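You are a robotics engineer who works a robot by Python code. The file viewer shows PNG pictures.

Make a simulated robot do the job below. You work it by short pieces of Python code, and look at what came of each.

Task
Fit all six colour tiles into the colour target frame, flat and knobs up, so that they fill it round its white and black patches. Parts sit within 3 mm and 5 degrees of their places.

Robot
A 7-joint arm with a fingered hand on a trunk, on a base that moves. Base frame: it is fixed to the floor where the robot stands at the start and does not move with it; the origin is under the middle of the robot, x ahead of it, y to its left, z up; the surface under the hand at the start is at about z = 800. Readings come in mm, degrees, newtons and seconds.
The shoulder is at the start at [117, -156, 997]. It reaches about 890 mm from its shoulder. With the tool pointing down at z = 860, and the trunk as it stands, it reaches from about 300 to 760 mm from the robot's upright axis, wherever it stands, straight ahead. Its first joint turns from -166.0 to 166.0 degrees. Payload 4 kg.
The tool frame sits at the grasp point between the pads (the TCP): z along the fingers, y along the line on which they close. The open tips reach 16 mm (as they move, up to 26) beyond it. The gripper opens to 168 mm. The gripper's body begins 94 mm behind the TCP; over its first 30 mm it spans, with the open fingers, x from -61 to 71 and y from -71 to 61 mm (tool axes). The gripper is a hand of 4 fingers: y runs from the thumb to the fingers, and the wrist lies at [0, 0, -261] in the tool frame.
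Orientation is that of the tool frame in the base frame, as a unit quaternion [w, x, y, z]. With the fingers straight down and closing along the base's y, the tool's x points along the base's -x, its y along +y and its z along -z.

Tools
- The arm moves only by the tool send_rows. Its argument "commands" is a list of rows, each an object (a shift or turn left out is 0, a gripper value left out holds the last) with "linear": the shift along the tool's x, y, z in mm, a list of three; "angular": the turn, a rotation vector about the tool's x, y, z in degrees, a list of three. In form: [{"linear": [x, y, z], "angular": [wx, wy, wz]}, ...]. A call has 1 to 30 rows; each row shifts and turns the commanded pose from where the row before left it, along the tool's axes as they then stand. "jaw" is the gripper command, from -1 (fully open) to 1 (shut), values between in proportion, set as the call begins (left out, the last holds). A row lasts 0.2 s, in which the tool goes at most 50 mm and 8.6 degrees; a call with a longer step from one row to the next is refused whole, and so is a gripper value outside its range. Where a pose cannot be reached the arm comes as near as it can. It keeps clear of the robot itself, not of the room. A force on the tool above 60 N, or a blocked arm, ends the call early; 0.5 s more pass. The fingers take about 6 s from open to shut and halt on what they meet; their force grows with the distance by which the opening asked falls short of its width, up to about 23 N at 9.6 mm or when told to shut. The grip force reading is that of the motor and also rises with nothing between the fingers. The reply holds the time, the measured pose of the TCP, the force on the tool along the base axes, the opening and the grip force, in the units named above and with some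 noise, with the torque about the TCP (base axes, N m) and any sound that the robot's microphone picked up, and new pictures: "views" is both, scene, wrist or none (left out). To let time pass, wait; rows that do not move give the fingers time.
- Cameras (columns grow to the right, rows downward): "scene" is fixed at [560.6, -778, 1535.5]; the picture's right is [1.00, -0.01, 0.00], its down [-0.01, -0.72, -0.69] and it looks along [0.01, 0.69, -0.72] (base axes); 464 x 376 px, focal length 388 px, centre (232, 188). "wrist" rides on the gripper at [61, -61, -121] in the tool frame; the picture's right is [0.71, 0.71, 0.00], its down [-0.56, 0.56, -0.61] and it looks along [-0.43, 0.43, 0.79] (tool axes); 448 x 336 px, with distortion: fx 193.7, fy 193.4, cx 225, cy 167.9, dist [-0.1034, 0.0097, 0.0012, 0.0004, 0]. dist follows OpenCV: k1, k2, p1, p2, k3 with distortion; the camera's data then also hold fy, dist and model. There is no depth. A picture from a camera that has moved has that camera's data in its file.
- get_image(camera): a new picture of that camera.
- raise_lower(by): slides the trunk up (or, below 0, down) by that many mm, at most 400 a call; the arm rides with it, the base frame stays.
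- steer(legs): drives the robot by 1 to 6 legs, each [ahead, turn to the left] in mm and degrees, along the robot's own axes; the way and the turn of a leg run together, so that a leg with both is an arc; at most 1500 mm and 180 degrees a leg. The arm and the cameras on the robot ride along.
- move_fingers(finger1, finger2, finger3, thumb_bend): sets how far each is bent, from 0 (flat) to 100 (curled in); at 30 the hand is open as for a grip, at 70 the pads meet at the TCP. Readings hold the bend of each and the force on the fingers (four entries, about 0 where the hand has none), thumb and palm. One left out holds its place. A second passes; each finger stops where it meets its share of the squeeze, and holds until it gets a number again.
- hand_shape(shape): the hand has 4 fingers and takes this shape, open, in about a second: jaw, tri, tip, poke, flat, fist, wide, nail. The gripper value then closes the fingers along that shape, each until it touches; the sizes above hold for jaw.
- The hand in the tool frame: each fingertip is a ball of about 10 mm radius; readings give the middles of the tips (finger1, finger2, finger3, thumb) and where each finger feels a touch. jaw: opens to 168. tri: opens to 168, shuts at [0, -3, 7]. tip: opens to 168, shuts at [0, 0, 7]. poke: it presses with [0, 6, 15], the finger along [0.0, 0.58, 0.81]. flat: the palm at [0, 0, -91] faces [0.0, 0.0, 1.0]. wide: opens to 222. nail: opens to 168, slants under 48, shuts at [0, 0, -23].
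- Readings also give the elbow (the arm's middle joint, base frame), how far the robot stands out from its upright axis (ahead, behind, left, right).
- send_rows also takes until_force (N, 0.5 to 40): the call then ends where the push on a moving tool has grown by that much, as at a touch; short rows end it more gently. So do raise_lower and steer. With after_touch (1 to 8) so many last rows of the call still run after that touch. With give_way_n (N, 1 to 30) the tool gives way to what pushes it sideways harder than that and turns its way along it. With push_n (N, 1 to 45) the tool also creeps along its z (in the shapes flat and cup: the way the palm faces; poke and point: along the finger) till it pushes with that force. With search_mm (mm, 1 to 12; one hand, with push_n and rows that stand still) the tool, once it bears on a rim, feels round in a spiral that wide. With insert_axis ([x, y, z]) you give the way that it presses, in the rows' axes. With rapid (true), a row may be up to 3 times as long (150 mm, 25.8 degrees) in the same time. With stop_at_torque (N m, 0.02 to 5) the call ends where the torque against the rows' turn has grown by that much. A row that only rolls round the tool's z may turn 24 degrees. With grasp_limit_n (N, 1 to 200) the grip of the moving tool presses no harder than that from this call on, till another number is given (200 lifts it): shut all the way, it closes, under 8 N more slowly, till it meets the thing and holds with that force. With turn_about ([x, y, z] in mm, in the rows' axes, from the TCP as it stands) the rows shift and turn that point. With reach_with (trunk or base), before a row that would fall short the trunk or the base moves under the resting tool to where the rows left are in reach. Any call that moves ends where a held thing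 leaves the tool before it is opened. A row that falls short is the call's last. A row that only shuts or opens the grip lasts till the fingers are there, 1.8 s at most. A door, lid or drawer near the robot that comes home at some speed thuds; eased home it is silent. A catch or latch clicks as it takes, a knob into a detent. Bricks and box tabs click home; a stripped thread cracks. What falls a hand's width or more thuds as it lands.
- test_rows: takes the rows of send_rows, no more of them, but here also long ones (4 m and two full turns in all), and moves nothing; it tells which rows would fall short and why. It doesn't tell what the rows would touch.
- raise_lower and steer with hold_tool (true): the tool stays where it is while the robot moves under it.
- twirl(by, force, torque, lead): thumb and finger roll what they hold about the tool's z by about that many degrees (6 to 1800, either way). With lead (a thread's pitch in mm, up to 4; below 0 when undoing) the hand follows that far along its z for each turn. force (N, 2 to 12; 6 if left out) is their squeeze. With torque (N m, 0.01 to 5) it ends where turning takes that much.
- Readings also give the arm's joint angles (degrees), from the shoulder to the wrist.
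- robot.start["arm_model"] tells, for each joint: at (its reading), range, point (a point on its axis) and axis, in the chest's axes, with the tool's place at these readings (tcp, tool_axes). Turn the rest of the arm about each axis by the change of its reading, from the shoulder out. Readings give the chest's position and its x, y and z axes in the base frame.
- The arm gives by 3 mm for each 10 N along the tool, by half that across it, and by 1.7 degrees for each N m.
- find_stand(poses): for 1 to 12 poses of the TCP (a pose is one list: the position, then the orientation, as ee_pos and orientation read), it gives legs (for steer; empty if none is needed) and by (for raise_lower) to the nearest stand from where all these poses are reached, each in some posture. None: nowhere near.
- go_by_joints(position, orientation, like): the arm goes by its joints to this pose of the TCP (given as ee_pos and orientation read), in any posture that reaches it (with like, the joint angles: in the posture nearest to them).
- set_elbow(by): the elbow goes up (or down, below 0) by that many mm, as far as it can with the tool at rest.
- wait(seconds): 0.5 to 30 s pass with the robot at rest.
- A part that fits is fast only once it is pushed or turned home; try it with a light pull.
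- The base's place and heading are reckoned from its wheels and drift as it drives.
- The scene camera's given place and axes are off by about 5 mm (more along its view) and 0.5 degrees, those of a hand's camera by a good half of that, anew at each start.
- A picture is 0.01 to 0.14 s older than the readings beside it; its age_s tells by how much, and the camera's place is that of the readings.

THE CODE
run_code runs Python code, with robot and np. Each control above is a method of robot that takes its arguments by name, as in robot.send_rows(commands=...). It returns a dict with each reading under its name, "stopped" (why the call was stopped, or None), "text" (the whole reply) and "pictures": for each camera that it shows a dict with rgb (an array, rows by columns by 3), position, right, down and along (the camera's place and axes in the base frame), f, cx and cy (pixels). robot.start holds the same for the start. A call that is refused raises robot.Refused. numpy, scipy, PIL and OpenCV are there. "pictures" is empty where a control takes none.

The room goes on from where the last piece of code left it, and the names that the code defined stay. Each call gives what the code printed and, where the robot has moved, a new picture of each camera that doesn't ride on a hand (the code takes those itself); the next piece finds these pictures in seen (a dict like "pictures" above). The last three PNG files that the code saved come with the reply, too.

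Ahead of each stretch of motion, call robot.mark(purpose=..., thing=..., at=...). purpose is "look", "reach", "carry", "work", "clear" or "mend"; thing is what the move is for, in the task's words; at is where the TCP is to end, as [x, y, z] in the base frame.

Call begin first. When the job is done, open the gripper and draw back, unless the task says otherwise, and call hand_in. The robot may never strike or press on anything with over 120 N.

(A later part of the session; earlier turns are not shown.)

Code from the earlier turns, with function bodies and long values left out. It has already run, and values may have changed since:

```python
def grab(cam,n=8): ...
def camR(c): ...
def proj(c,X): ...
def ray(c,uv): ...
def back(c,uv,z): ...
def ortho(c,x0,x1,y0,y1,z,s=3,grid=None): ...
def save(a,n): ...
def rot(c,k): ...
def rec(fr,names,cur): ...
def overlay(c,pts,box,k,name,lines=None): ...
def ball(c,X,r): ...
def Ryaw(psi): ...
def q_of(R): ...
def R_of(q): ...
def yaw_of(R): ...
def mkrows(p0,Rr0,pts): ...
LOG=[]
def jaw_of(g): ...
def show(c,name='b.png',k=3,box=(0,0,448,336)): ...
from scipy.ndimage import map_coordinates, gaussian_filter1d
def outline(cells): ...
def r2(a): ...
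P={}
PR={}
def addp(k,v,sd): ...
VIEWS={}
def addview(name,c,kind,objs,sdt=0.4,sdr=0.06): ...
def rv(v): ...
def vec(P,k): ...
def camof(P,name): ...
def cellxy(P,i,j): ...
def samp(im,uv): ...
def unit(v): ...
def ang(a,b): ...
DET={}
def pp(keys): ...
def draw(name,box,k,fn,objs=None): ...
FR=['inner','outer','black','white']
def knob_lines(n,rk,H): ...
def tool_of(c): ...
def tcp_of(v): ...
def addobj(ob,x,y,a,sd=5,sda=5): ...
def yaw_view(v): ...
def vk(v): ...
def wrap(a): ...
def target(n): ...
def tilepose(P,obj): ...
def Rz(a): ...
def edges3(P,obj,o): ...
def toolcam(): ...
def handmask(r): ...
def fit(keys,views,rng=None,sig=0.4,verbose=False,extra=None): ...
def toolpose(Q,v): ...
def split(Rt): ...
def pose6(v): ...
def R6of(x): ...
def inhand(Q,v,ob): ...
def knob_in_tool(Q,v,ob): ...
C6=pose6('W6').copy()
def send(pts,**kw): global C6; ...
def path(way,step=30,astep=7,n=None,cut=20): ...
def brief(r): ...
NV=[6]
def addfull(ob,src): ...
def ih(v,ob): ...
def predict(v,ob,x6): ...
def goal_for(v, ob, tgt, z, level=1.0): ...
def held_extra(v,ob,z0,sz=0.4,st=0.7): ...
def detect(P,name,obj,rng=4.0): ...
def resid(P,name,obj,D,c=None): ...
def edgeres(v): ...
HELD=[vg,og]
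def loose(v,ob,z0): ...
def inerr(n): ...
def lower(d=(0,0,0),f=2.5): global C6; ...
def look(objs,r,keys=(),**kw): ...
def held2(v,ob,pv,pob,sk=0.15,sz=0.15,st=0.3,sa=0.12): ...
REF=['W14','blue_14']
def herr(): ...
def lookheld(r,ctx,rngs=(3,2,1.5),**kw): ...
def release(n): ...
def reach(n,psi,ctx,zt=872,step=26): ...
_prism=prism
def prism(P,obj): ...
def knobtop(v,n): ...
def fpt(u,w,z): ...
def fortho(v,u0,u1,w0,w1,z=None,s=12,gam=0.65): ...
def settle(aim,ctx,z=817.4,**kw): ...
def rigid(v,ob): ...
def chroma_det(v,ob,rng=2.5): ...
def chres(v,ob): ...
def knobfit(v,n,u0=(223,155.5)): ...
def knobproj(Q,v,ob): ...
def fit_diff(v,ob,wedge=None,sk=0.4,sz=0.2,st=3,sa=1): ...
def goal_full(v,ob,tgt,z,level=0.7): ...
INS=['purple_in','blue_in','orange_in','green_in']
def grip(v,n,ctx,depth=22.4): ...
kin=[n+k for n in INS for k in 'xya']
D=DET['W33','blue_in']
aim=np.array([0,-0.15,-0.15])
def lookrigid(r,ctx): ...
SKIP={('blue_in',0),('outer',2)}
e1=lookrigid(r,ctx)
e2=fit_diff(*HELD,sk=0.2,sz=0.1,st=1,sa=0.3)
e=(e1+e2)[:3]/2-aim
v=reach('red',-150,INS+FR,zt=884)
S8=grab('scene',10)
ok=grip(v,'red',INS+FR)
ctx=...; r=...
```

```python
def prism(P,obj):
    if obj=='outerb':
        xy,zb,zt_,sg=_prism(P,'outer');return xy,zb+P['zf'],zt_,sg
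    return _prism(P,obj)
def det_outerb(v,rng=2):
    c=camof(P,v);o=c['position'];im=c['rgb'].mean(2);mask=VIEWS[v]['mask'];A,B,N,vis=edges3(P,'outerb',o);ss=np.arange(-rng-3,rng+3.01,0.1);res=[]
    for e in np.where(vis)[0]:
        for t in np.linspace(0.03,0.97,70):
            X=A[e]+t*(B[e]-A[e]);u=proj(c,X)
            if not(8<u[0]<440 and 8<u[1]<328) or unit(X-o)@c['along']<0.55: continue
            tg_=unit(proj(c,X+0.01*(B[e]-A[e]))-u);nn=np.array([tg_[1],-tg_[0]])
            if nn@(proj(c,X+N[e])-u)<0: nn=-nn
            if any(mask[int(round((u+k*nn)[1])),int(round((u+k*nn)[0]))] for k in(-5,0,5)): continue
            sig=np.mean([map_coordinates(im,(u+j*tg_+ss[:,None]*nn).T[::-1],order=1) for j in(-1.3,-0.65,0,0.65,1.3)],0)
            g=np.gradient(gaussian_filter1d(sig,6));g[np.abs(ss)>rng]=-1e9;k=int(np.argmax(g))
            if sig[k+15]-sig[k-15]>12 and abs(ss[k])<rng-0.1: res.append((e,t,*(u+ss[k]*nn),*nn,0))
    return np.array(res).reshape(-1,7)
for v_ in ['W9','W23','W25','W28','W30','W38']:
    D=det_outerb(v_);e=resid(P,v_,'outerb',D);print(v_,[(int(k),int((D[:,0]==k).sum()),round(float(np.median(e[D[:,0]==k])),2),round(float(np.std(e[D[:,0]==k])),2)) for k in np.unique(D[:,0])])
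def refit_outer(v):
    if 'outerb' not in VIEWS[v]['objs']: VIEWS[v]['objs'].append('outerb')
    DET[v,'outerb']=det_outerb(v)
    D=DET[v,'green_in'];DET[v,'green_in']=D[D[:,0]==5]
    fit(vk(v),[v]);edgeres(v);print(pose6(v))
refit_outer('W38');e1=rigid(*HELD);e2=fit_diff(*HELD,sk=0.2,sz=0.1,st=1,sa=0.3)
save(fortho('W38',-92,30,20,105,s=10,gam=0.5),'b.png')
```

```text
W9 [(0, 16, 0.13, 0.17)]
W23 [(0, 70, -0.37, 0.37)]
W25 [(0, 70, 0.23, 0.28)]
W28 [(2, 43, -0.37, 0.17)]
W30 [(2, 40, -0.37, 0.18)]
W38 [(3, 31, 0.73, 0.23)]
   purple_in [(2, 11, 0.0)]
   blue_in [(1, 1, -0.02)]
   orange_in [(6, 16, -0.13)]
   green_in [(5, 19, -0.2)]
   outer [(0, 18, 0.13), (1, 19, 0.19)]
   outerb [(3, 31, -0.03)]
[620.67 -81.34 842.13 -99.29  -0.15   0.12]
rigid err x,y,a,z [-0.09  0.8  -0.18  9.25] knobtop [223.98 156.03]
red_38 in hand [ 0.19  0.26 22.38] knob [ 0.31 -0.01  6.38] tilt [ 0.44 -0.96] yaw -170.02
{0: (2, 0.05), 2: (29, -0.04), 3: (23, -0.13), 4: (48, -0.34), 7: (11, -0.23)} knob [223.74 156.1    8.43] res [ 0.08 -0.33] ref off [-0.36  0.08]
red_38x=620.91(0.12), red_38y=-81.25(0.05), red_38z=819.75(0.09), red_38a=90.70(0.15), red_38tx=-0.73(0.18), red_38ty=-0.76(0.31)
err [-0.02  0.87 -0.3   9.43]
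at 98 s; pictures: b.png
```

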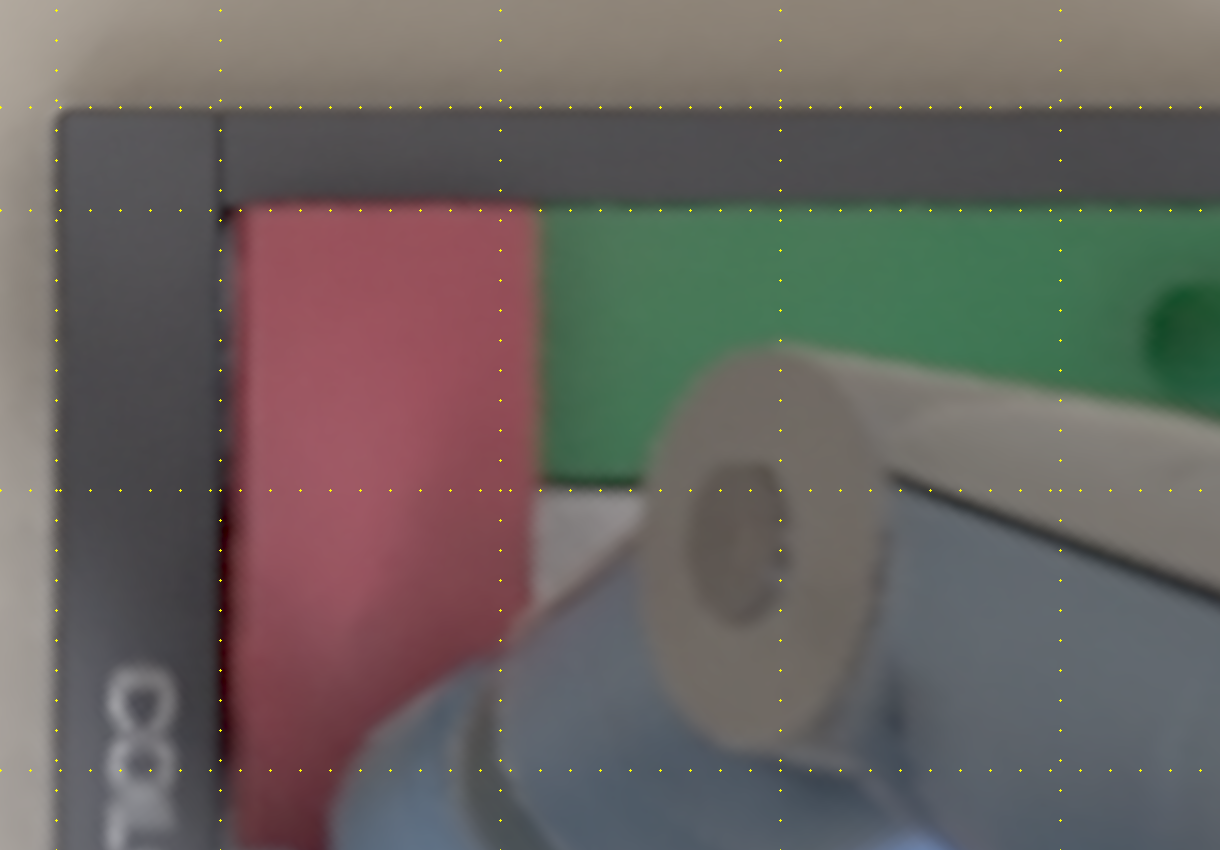

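```python
SKIP={('blue_in',0),('green_in',0),('green_in',2)};VIEWS['W38']['skip']=SKIP;DET['W38','outer']=detect(P,'W38','outer',1.5)
refit_outer('W38');e1=rigid(*HELD);e2=fit_diff(*HELD,sk=0.2,sz=0.1,st=1,sa=0.3)
aim=np.array([0,0.15,0]);e=(e1+e2)/2-np.r_[aim,7.1];print(e)
r=send(path([C6+[-0.9*e[0],-0.9*e[1],-e[3],-e[2],0,0]],n=2))
lookrigid(r,ctx);refit_outer(HELD[0]);e1=rigid(*HELD);e2=fit_diff(*HELD,sk=0.2,sz=0.1,st=1,sa=0.3);e=(e1+e2)[:3]/2-aim;print(e)
if np.abs(e[:2]).max()<0.65 and abs(e[2])<0.4:
    r=lower(-0.7*e);lookrigid(r,ctx);refit_outer(HELD[0]);rigid(*HELD);fit_diff(*HELD)
draw(HELD[0],(60,0,400,250),4,'c.png',ctx+[HELD[1]])
```

```text
purple_in [(2, 11, -0.03)]
   blue_in [(1, 1, -0.23)]
   orange_in [(6, 16, -0.17)]
   green_in [(5, 19, -0.15)]
   outer [(0, 18, 0.1), (1, 19, 0.22), (2, 73, -0.01)]
   outerb [(3, 31, -0.04)]
[620.67 -81.66 841.94 -99.33  -0.09   0.1 ]
rigid err x,y,a,z [-0.08  0.51 -0.23  9.06] knobtop [223.98 156.03]
red_38 in hand [ 0.19  0.26 22.38] knob [ 0.31 -0.01  6.38] tilt [ 0.44 -0.96] yaw -170.02
{0: (2, 0.05), 2: (29, -0.04), 3: (23, -0.13), 4: (48, -0.35), 7: (11, -0.23)} knob [223.74 156.1    8.43] res [ 0.08 -0.33] ref off [-0.36  0.08]
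red_38x=620.92(0.12), red_38y=-81.55(0.05), red_38z=819.56(0.09), red_38a=90.65(0.15), red_38tx=-0.68(0.18), red_38ty=-0.78(0.31)
err [-0.02  0.57 -0.34  9.24]
[-0.05  0.39 -0.28  2.05]
W39 [('purple_in', 11, 0.08), ('orange_in', 15, 0.2), ('green_in', 18, 0.16), ('yellow_in', 1, 0.29), ('outer', 110, 0.1)]
W39 tool [620.74 -82.47 840.22 -98.86  -0.05   0.02] cmd-tool [ 0.37  0.45 -0.01  0.11  0.05 -0.02]
   purple_in [(2, 11, 0.01)]
   orange_in [(6, 15, -0.2)]
   green_in [(5, 18, -0.16)]
   yellow_in [(1, 1, -0.29)]
   outer [(0, 18, 0.15), (1, 19, 0.17), (2, 73, -0.02)]
rigid err x,y,a,z [ 0.02 -0.29  0.24  7.33] knobtop [223.99 156.07]
   purple_in [(2, 11, 0.02)]
   orange_in [(6, 15, -0.18)]
   green_in [(5, 18, -0.17)]
   yellow_in [(1, 1, -0.28)]
   outer [(0, 18, 0.16), (1, 19, 0.17), (2, 73, -0.02)]
   outerb [(3, 31, -0.06)]
[620.91 -82.46 840.18 -98.85  -0.08   0.04]
rigid err x,y,a,z [ 0.18 -0.28  0.26  7.3 ] knobtop [223.99 156.07]
red_39 in hand [ 0.24  0.25 22.37] knob [ 0.36 -0.01  6.38] tilt [ 0.45 -0.94] yaw -170.04
{0: (2, 0.02), 2: (29, -0.02), 3: (23, -0.16), 4: (48, -0.2), 7: (11, -0.22)} knob [223.77 156.08   8.42] res [ 0.08 -0.35] ref off [-0.36  0.08]
red_39x=621.18(0.12), red_39y=-82.29(0.05), red_39z=817.81(0.09), red_39a=91.12(0.15), red_39tx=-0.68(0.19), red_39ty=-0.83(0.31)
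err [ 0.25 -0.17  0.12  7.49]
[ 0.21 -0.38  0.19]
stopped stopped in row 10: the force on the tool changed by as much as was asked; the commanded pose now lies on the row's line, as far along as the tool got t 101.5 ee [621.5, -81.8, 832.8] cmd [620.96 -81.76 833.2  -98.88   0.     0.  ] F [0.0, -0.6, 0.3] None T [0.04, 0.02, 0.01] gap 8.1 grip 5.1 heard None
  tips [[14.4, -0.2, 6.8], [0.2, 14.3, 6.9], [-13.8, 0.4, 7.1], [0.3, -13.3, 7.4]] ff [5.1, 4.9, 5.6, 0.0, 4.9, 0.1] touch [[5.7, 0.1, 7.0], [-0.1, 6.9, 6.5], [-4.8, 0.1, 7.2], [-0.2, -6.1, 6.8]] q [20.9, -62.6, 21.8, 123.5, 0.1, 34.8, 25.5] trunk [-562.0, 28.0]
W40 [('purple_in', 12, 0.1), ('orange_in', 10, 0.18), ('green_in', 19, 0.13), ('yellow_in', 3, 0.33), ('outer', 110, 0.09)]
W40 tool [620.75 -82.8  832.01 -98.88  -0.01   0.01] cmd-tool [ 0.2   1.05  1.19 -0.01  0.01 -0.01]
   purple_in [(2, 12, -0.1)]
   orange_in [(6, 10, -0.18)]
   green_in [(5, 19, -0.13)]
   yellow_in [(0, 1, -0.74), (1, 2, -0.31)]
   outer [(0, 15, 0.13), (1, 19, 0.21), (2, 76, -0.03)]
rigid err x,y,a,z [ 0.04 -0.6   0.23 -0.88] knobtop [223.88 156.11]
   purple_in [(2, 12, -0.08)]
   orange_in [(6, 10, -0.15)]
   green_in [(5, 19, -0.17)]
   yellow_in [(0, 1, -0.38), (1, 2, -0.29)]
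   outer [(0, 15, 0.15), (1, 19, 0.21), (2, 76, -0.03)]
   outerb [(3, 30, -0.02)]
[621.1  -82.77 831.93 -98.86  -0.07   0.04]
rigid err x,y,a,z [ 0.37 -0.6   0.25 -0.96] knobtop [223.88 156.11]
red_40 in hand [ 0.44  0.38 22.34] knob [0.26 0.1  6.34] tilt [-0.64 -0.99] yaw -170.20
{0: (2, -0.0), 2: (29, -0.06), 3: (23, -0.07), 4: (48, 0.11), 7: (11, -0.05)} knob [223.72 156.14   8.45] res [ 0.02 -0.12] ref off [-0.36  0.08]
red_40x=621.52(0.14), red_40y=-82.42(0.05), red_40z=809.59(0.14), red_40a=90.94(0.17), red_40tx=0.41(0.19), red_40ty=-1.04(0.35)
err [ 0.59 -0.3  -0.06 -0.73]
at 101 s; pictures: scene, c.png
```

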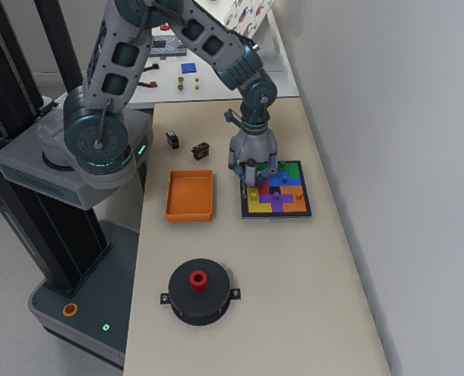

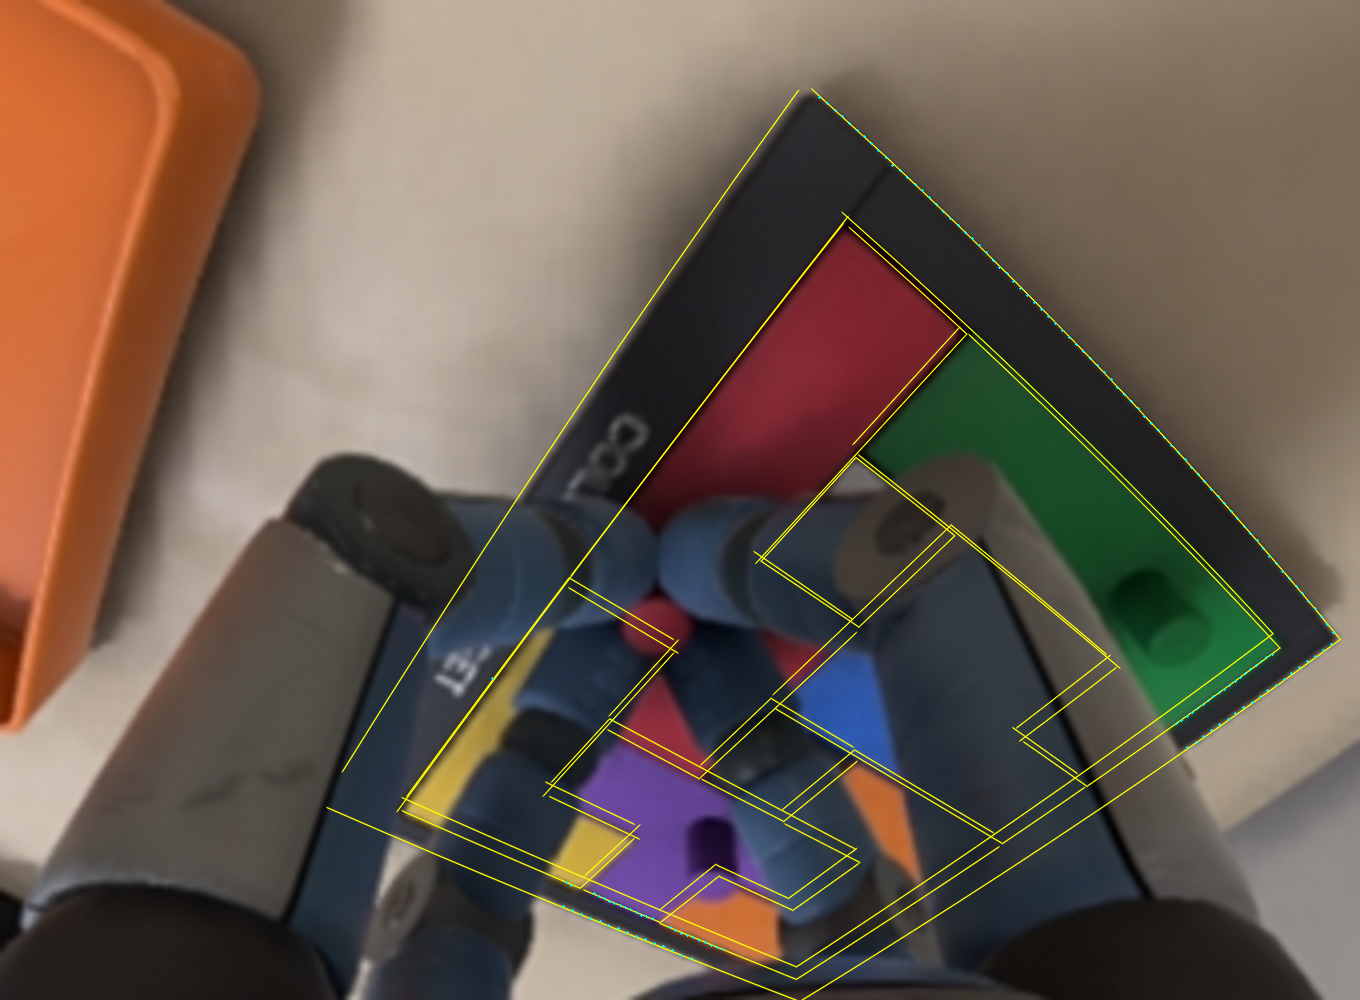

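```python
ob=HELD[1];addobj('red_in',P[ob+'x'],P[ob+'y'],P[ob+'a'],0.4,0.4);INS.append('red_in')
robot.mark(purpose='clear',thing='red tile',at=[570,-82,980])
r=send([C6.copy()],jaw=jaw_of(30));brief(r)
r=send(path([[C6[0],C6[1],885,C6[3]],[570,-82,980,C6[3]]],step=28));brief(r)
SF=grab('scene',12);addview('SF',SF,'s',[])
v=look(['outer','white'],r,occl=INS,skip=set());edgeres(v)
show(SF,'a.png',11,(228,148,324,226));show(VIEWS[v]['c'],'b.png')
save(np.hstack([fortho('SF',-92,86,-100,100,s=4,gam=0.8),fortho(v,-92,86,-100,100,s=4,gam=0.8)]),'c.png')
print([ (i,l[-1]['text'].split('heard')[1][:20]) for i,l in enumerate(LOG) if 'heard' in l[-1]['text']])
```

```text
stopped None t 102.6 ee [621.5, -81.8, 832.7] cmd [620.96 -81.76 833.2  -98.88   0.     0.  ] F [0.1, -0.3, 0.1] [0.13, -0.05, 0.49] T [-0.01, -0.01, -0.01] gap 29.8 grip 0.1 heard None
  tips [[24.8, 1.0, 6.6], [0.1, 24.9, 7.4], [-24.6, 0.0, 7.0], [-0.3, -24.7, 6.0]] ff [0.1, 0.1, 0.1, 0.0, 0.0, 0.0] touch None q [20.9, -62.6, 21.8, 123.5, 0.1, 34.8, 25.6] trunk [-562.0, 28.0]
stopped None t 104.7 ee [570.1, -81.0, 978.8] cmd [570.   -82.   980.   -98.88   0.     0.  ] F [0.1, 0.1, -0.7] None T [0.0, -0.02, 0.02] gap 29.8 grip 0.1 heard None
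  tips [[24.8, 1.0, 6.6], [0.1, 24.9, 7.4], [-24.6, 0.0, 7.0], [-0.3, -24.7, 6.0]] ff [0.0, 0.0, 0.0, 0.0, 0.0, 0.0] touch None q [21.6, -66.7, -6.3, 124.3, 0.1, 62.1, 28.8] trunk [-562.0, 28.0]
W41 [('outer', 18, 0.09)]
W41 tool [569.82 -82.19 978.9  -98.93  -0.12  -0.02] cmd-tool [0.18 0.19 1.1  0.05 0.12 0.02]
   outer [(0, 10, -0.04), (1, 2, 0.45), (2, 6, -0.17)]
[(4, ': thud\nstopped in ro')]
at 105 s; pictures: scene, a.png, b.png, c.png
```

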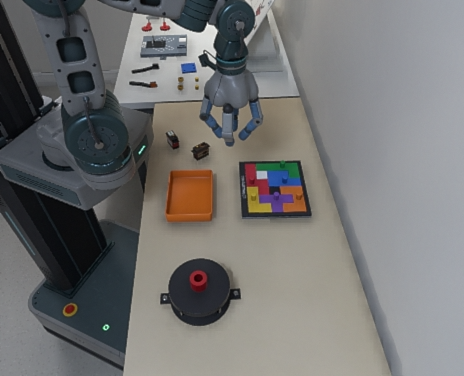

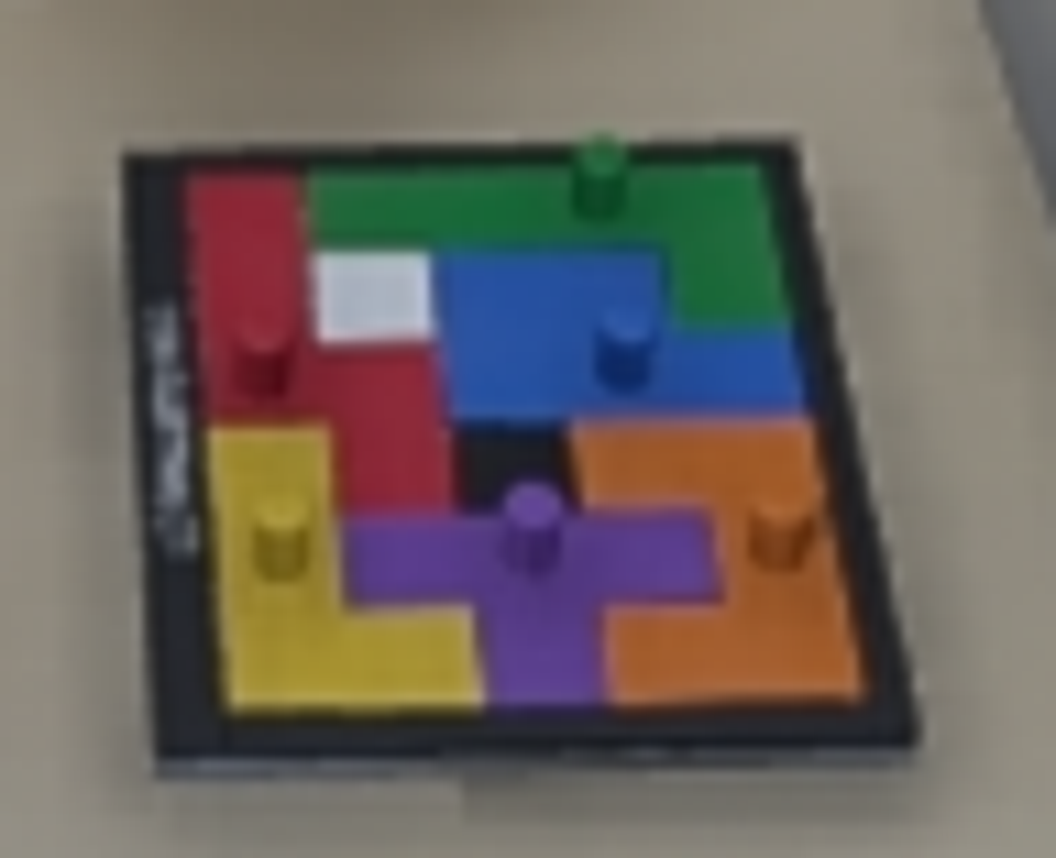

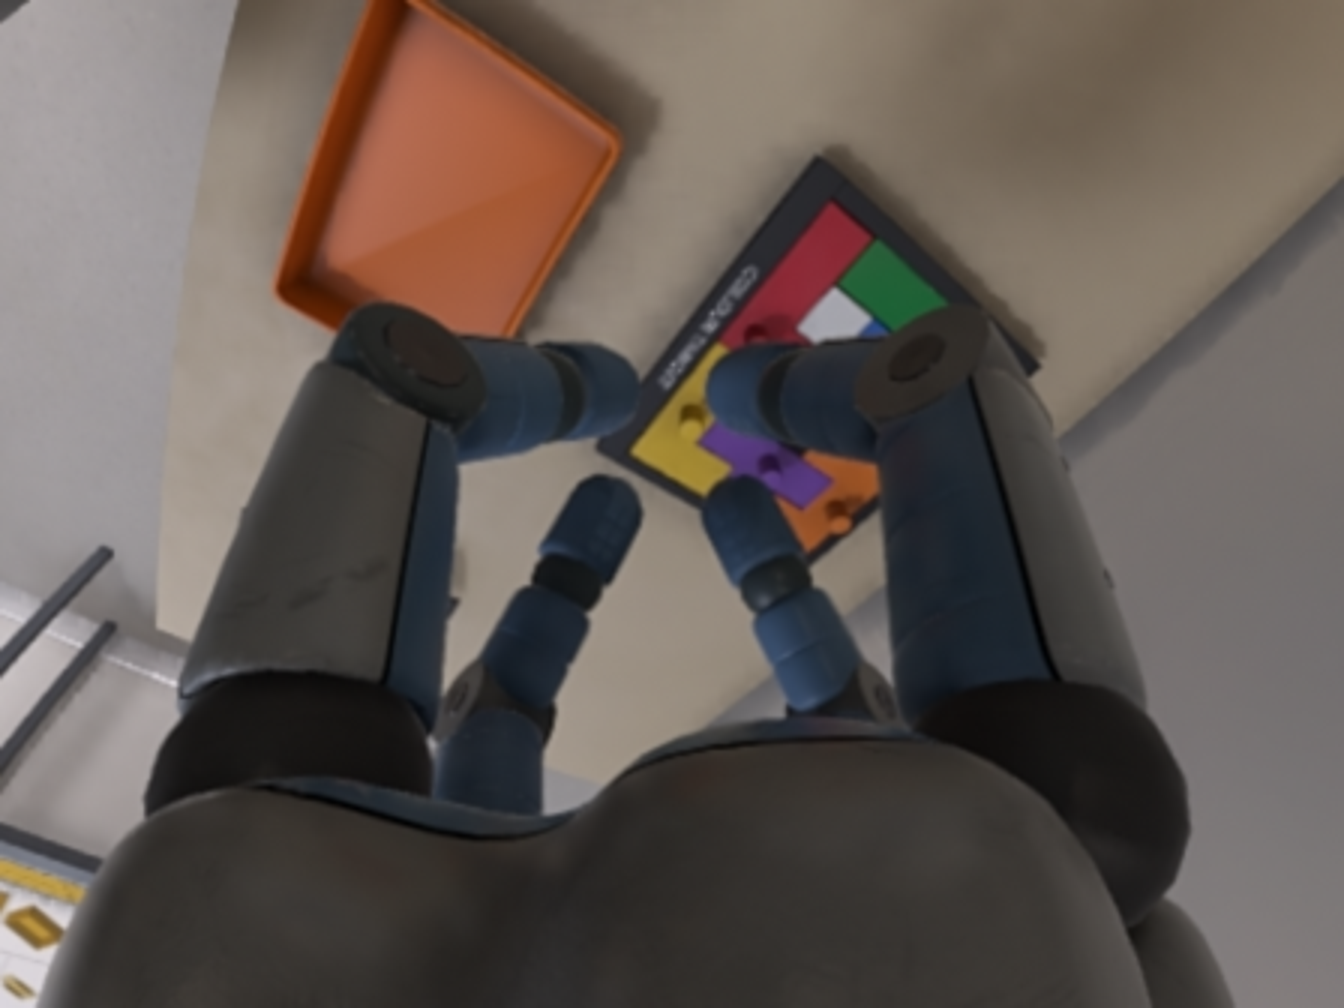

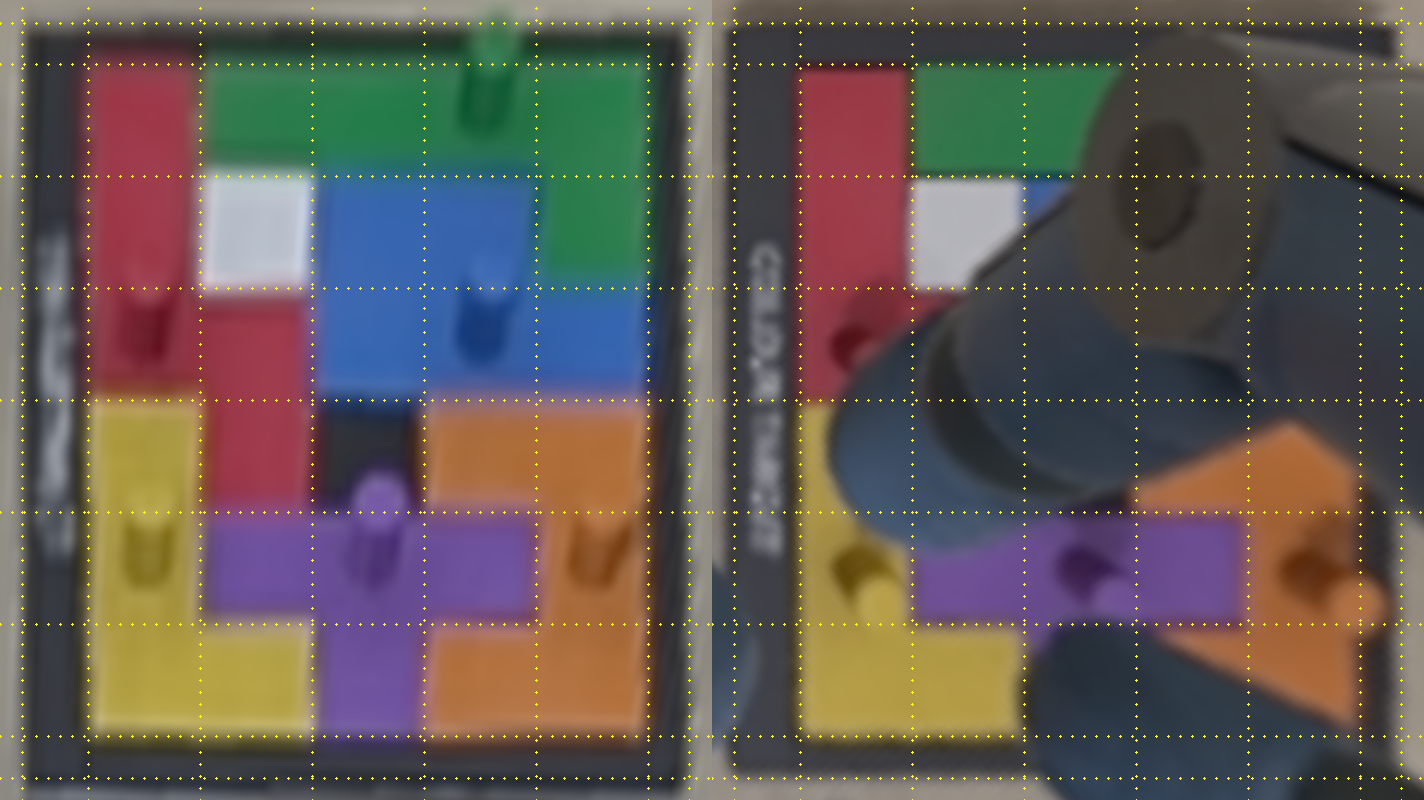

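Request:
hand_in()

```text
Handed in.
```

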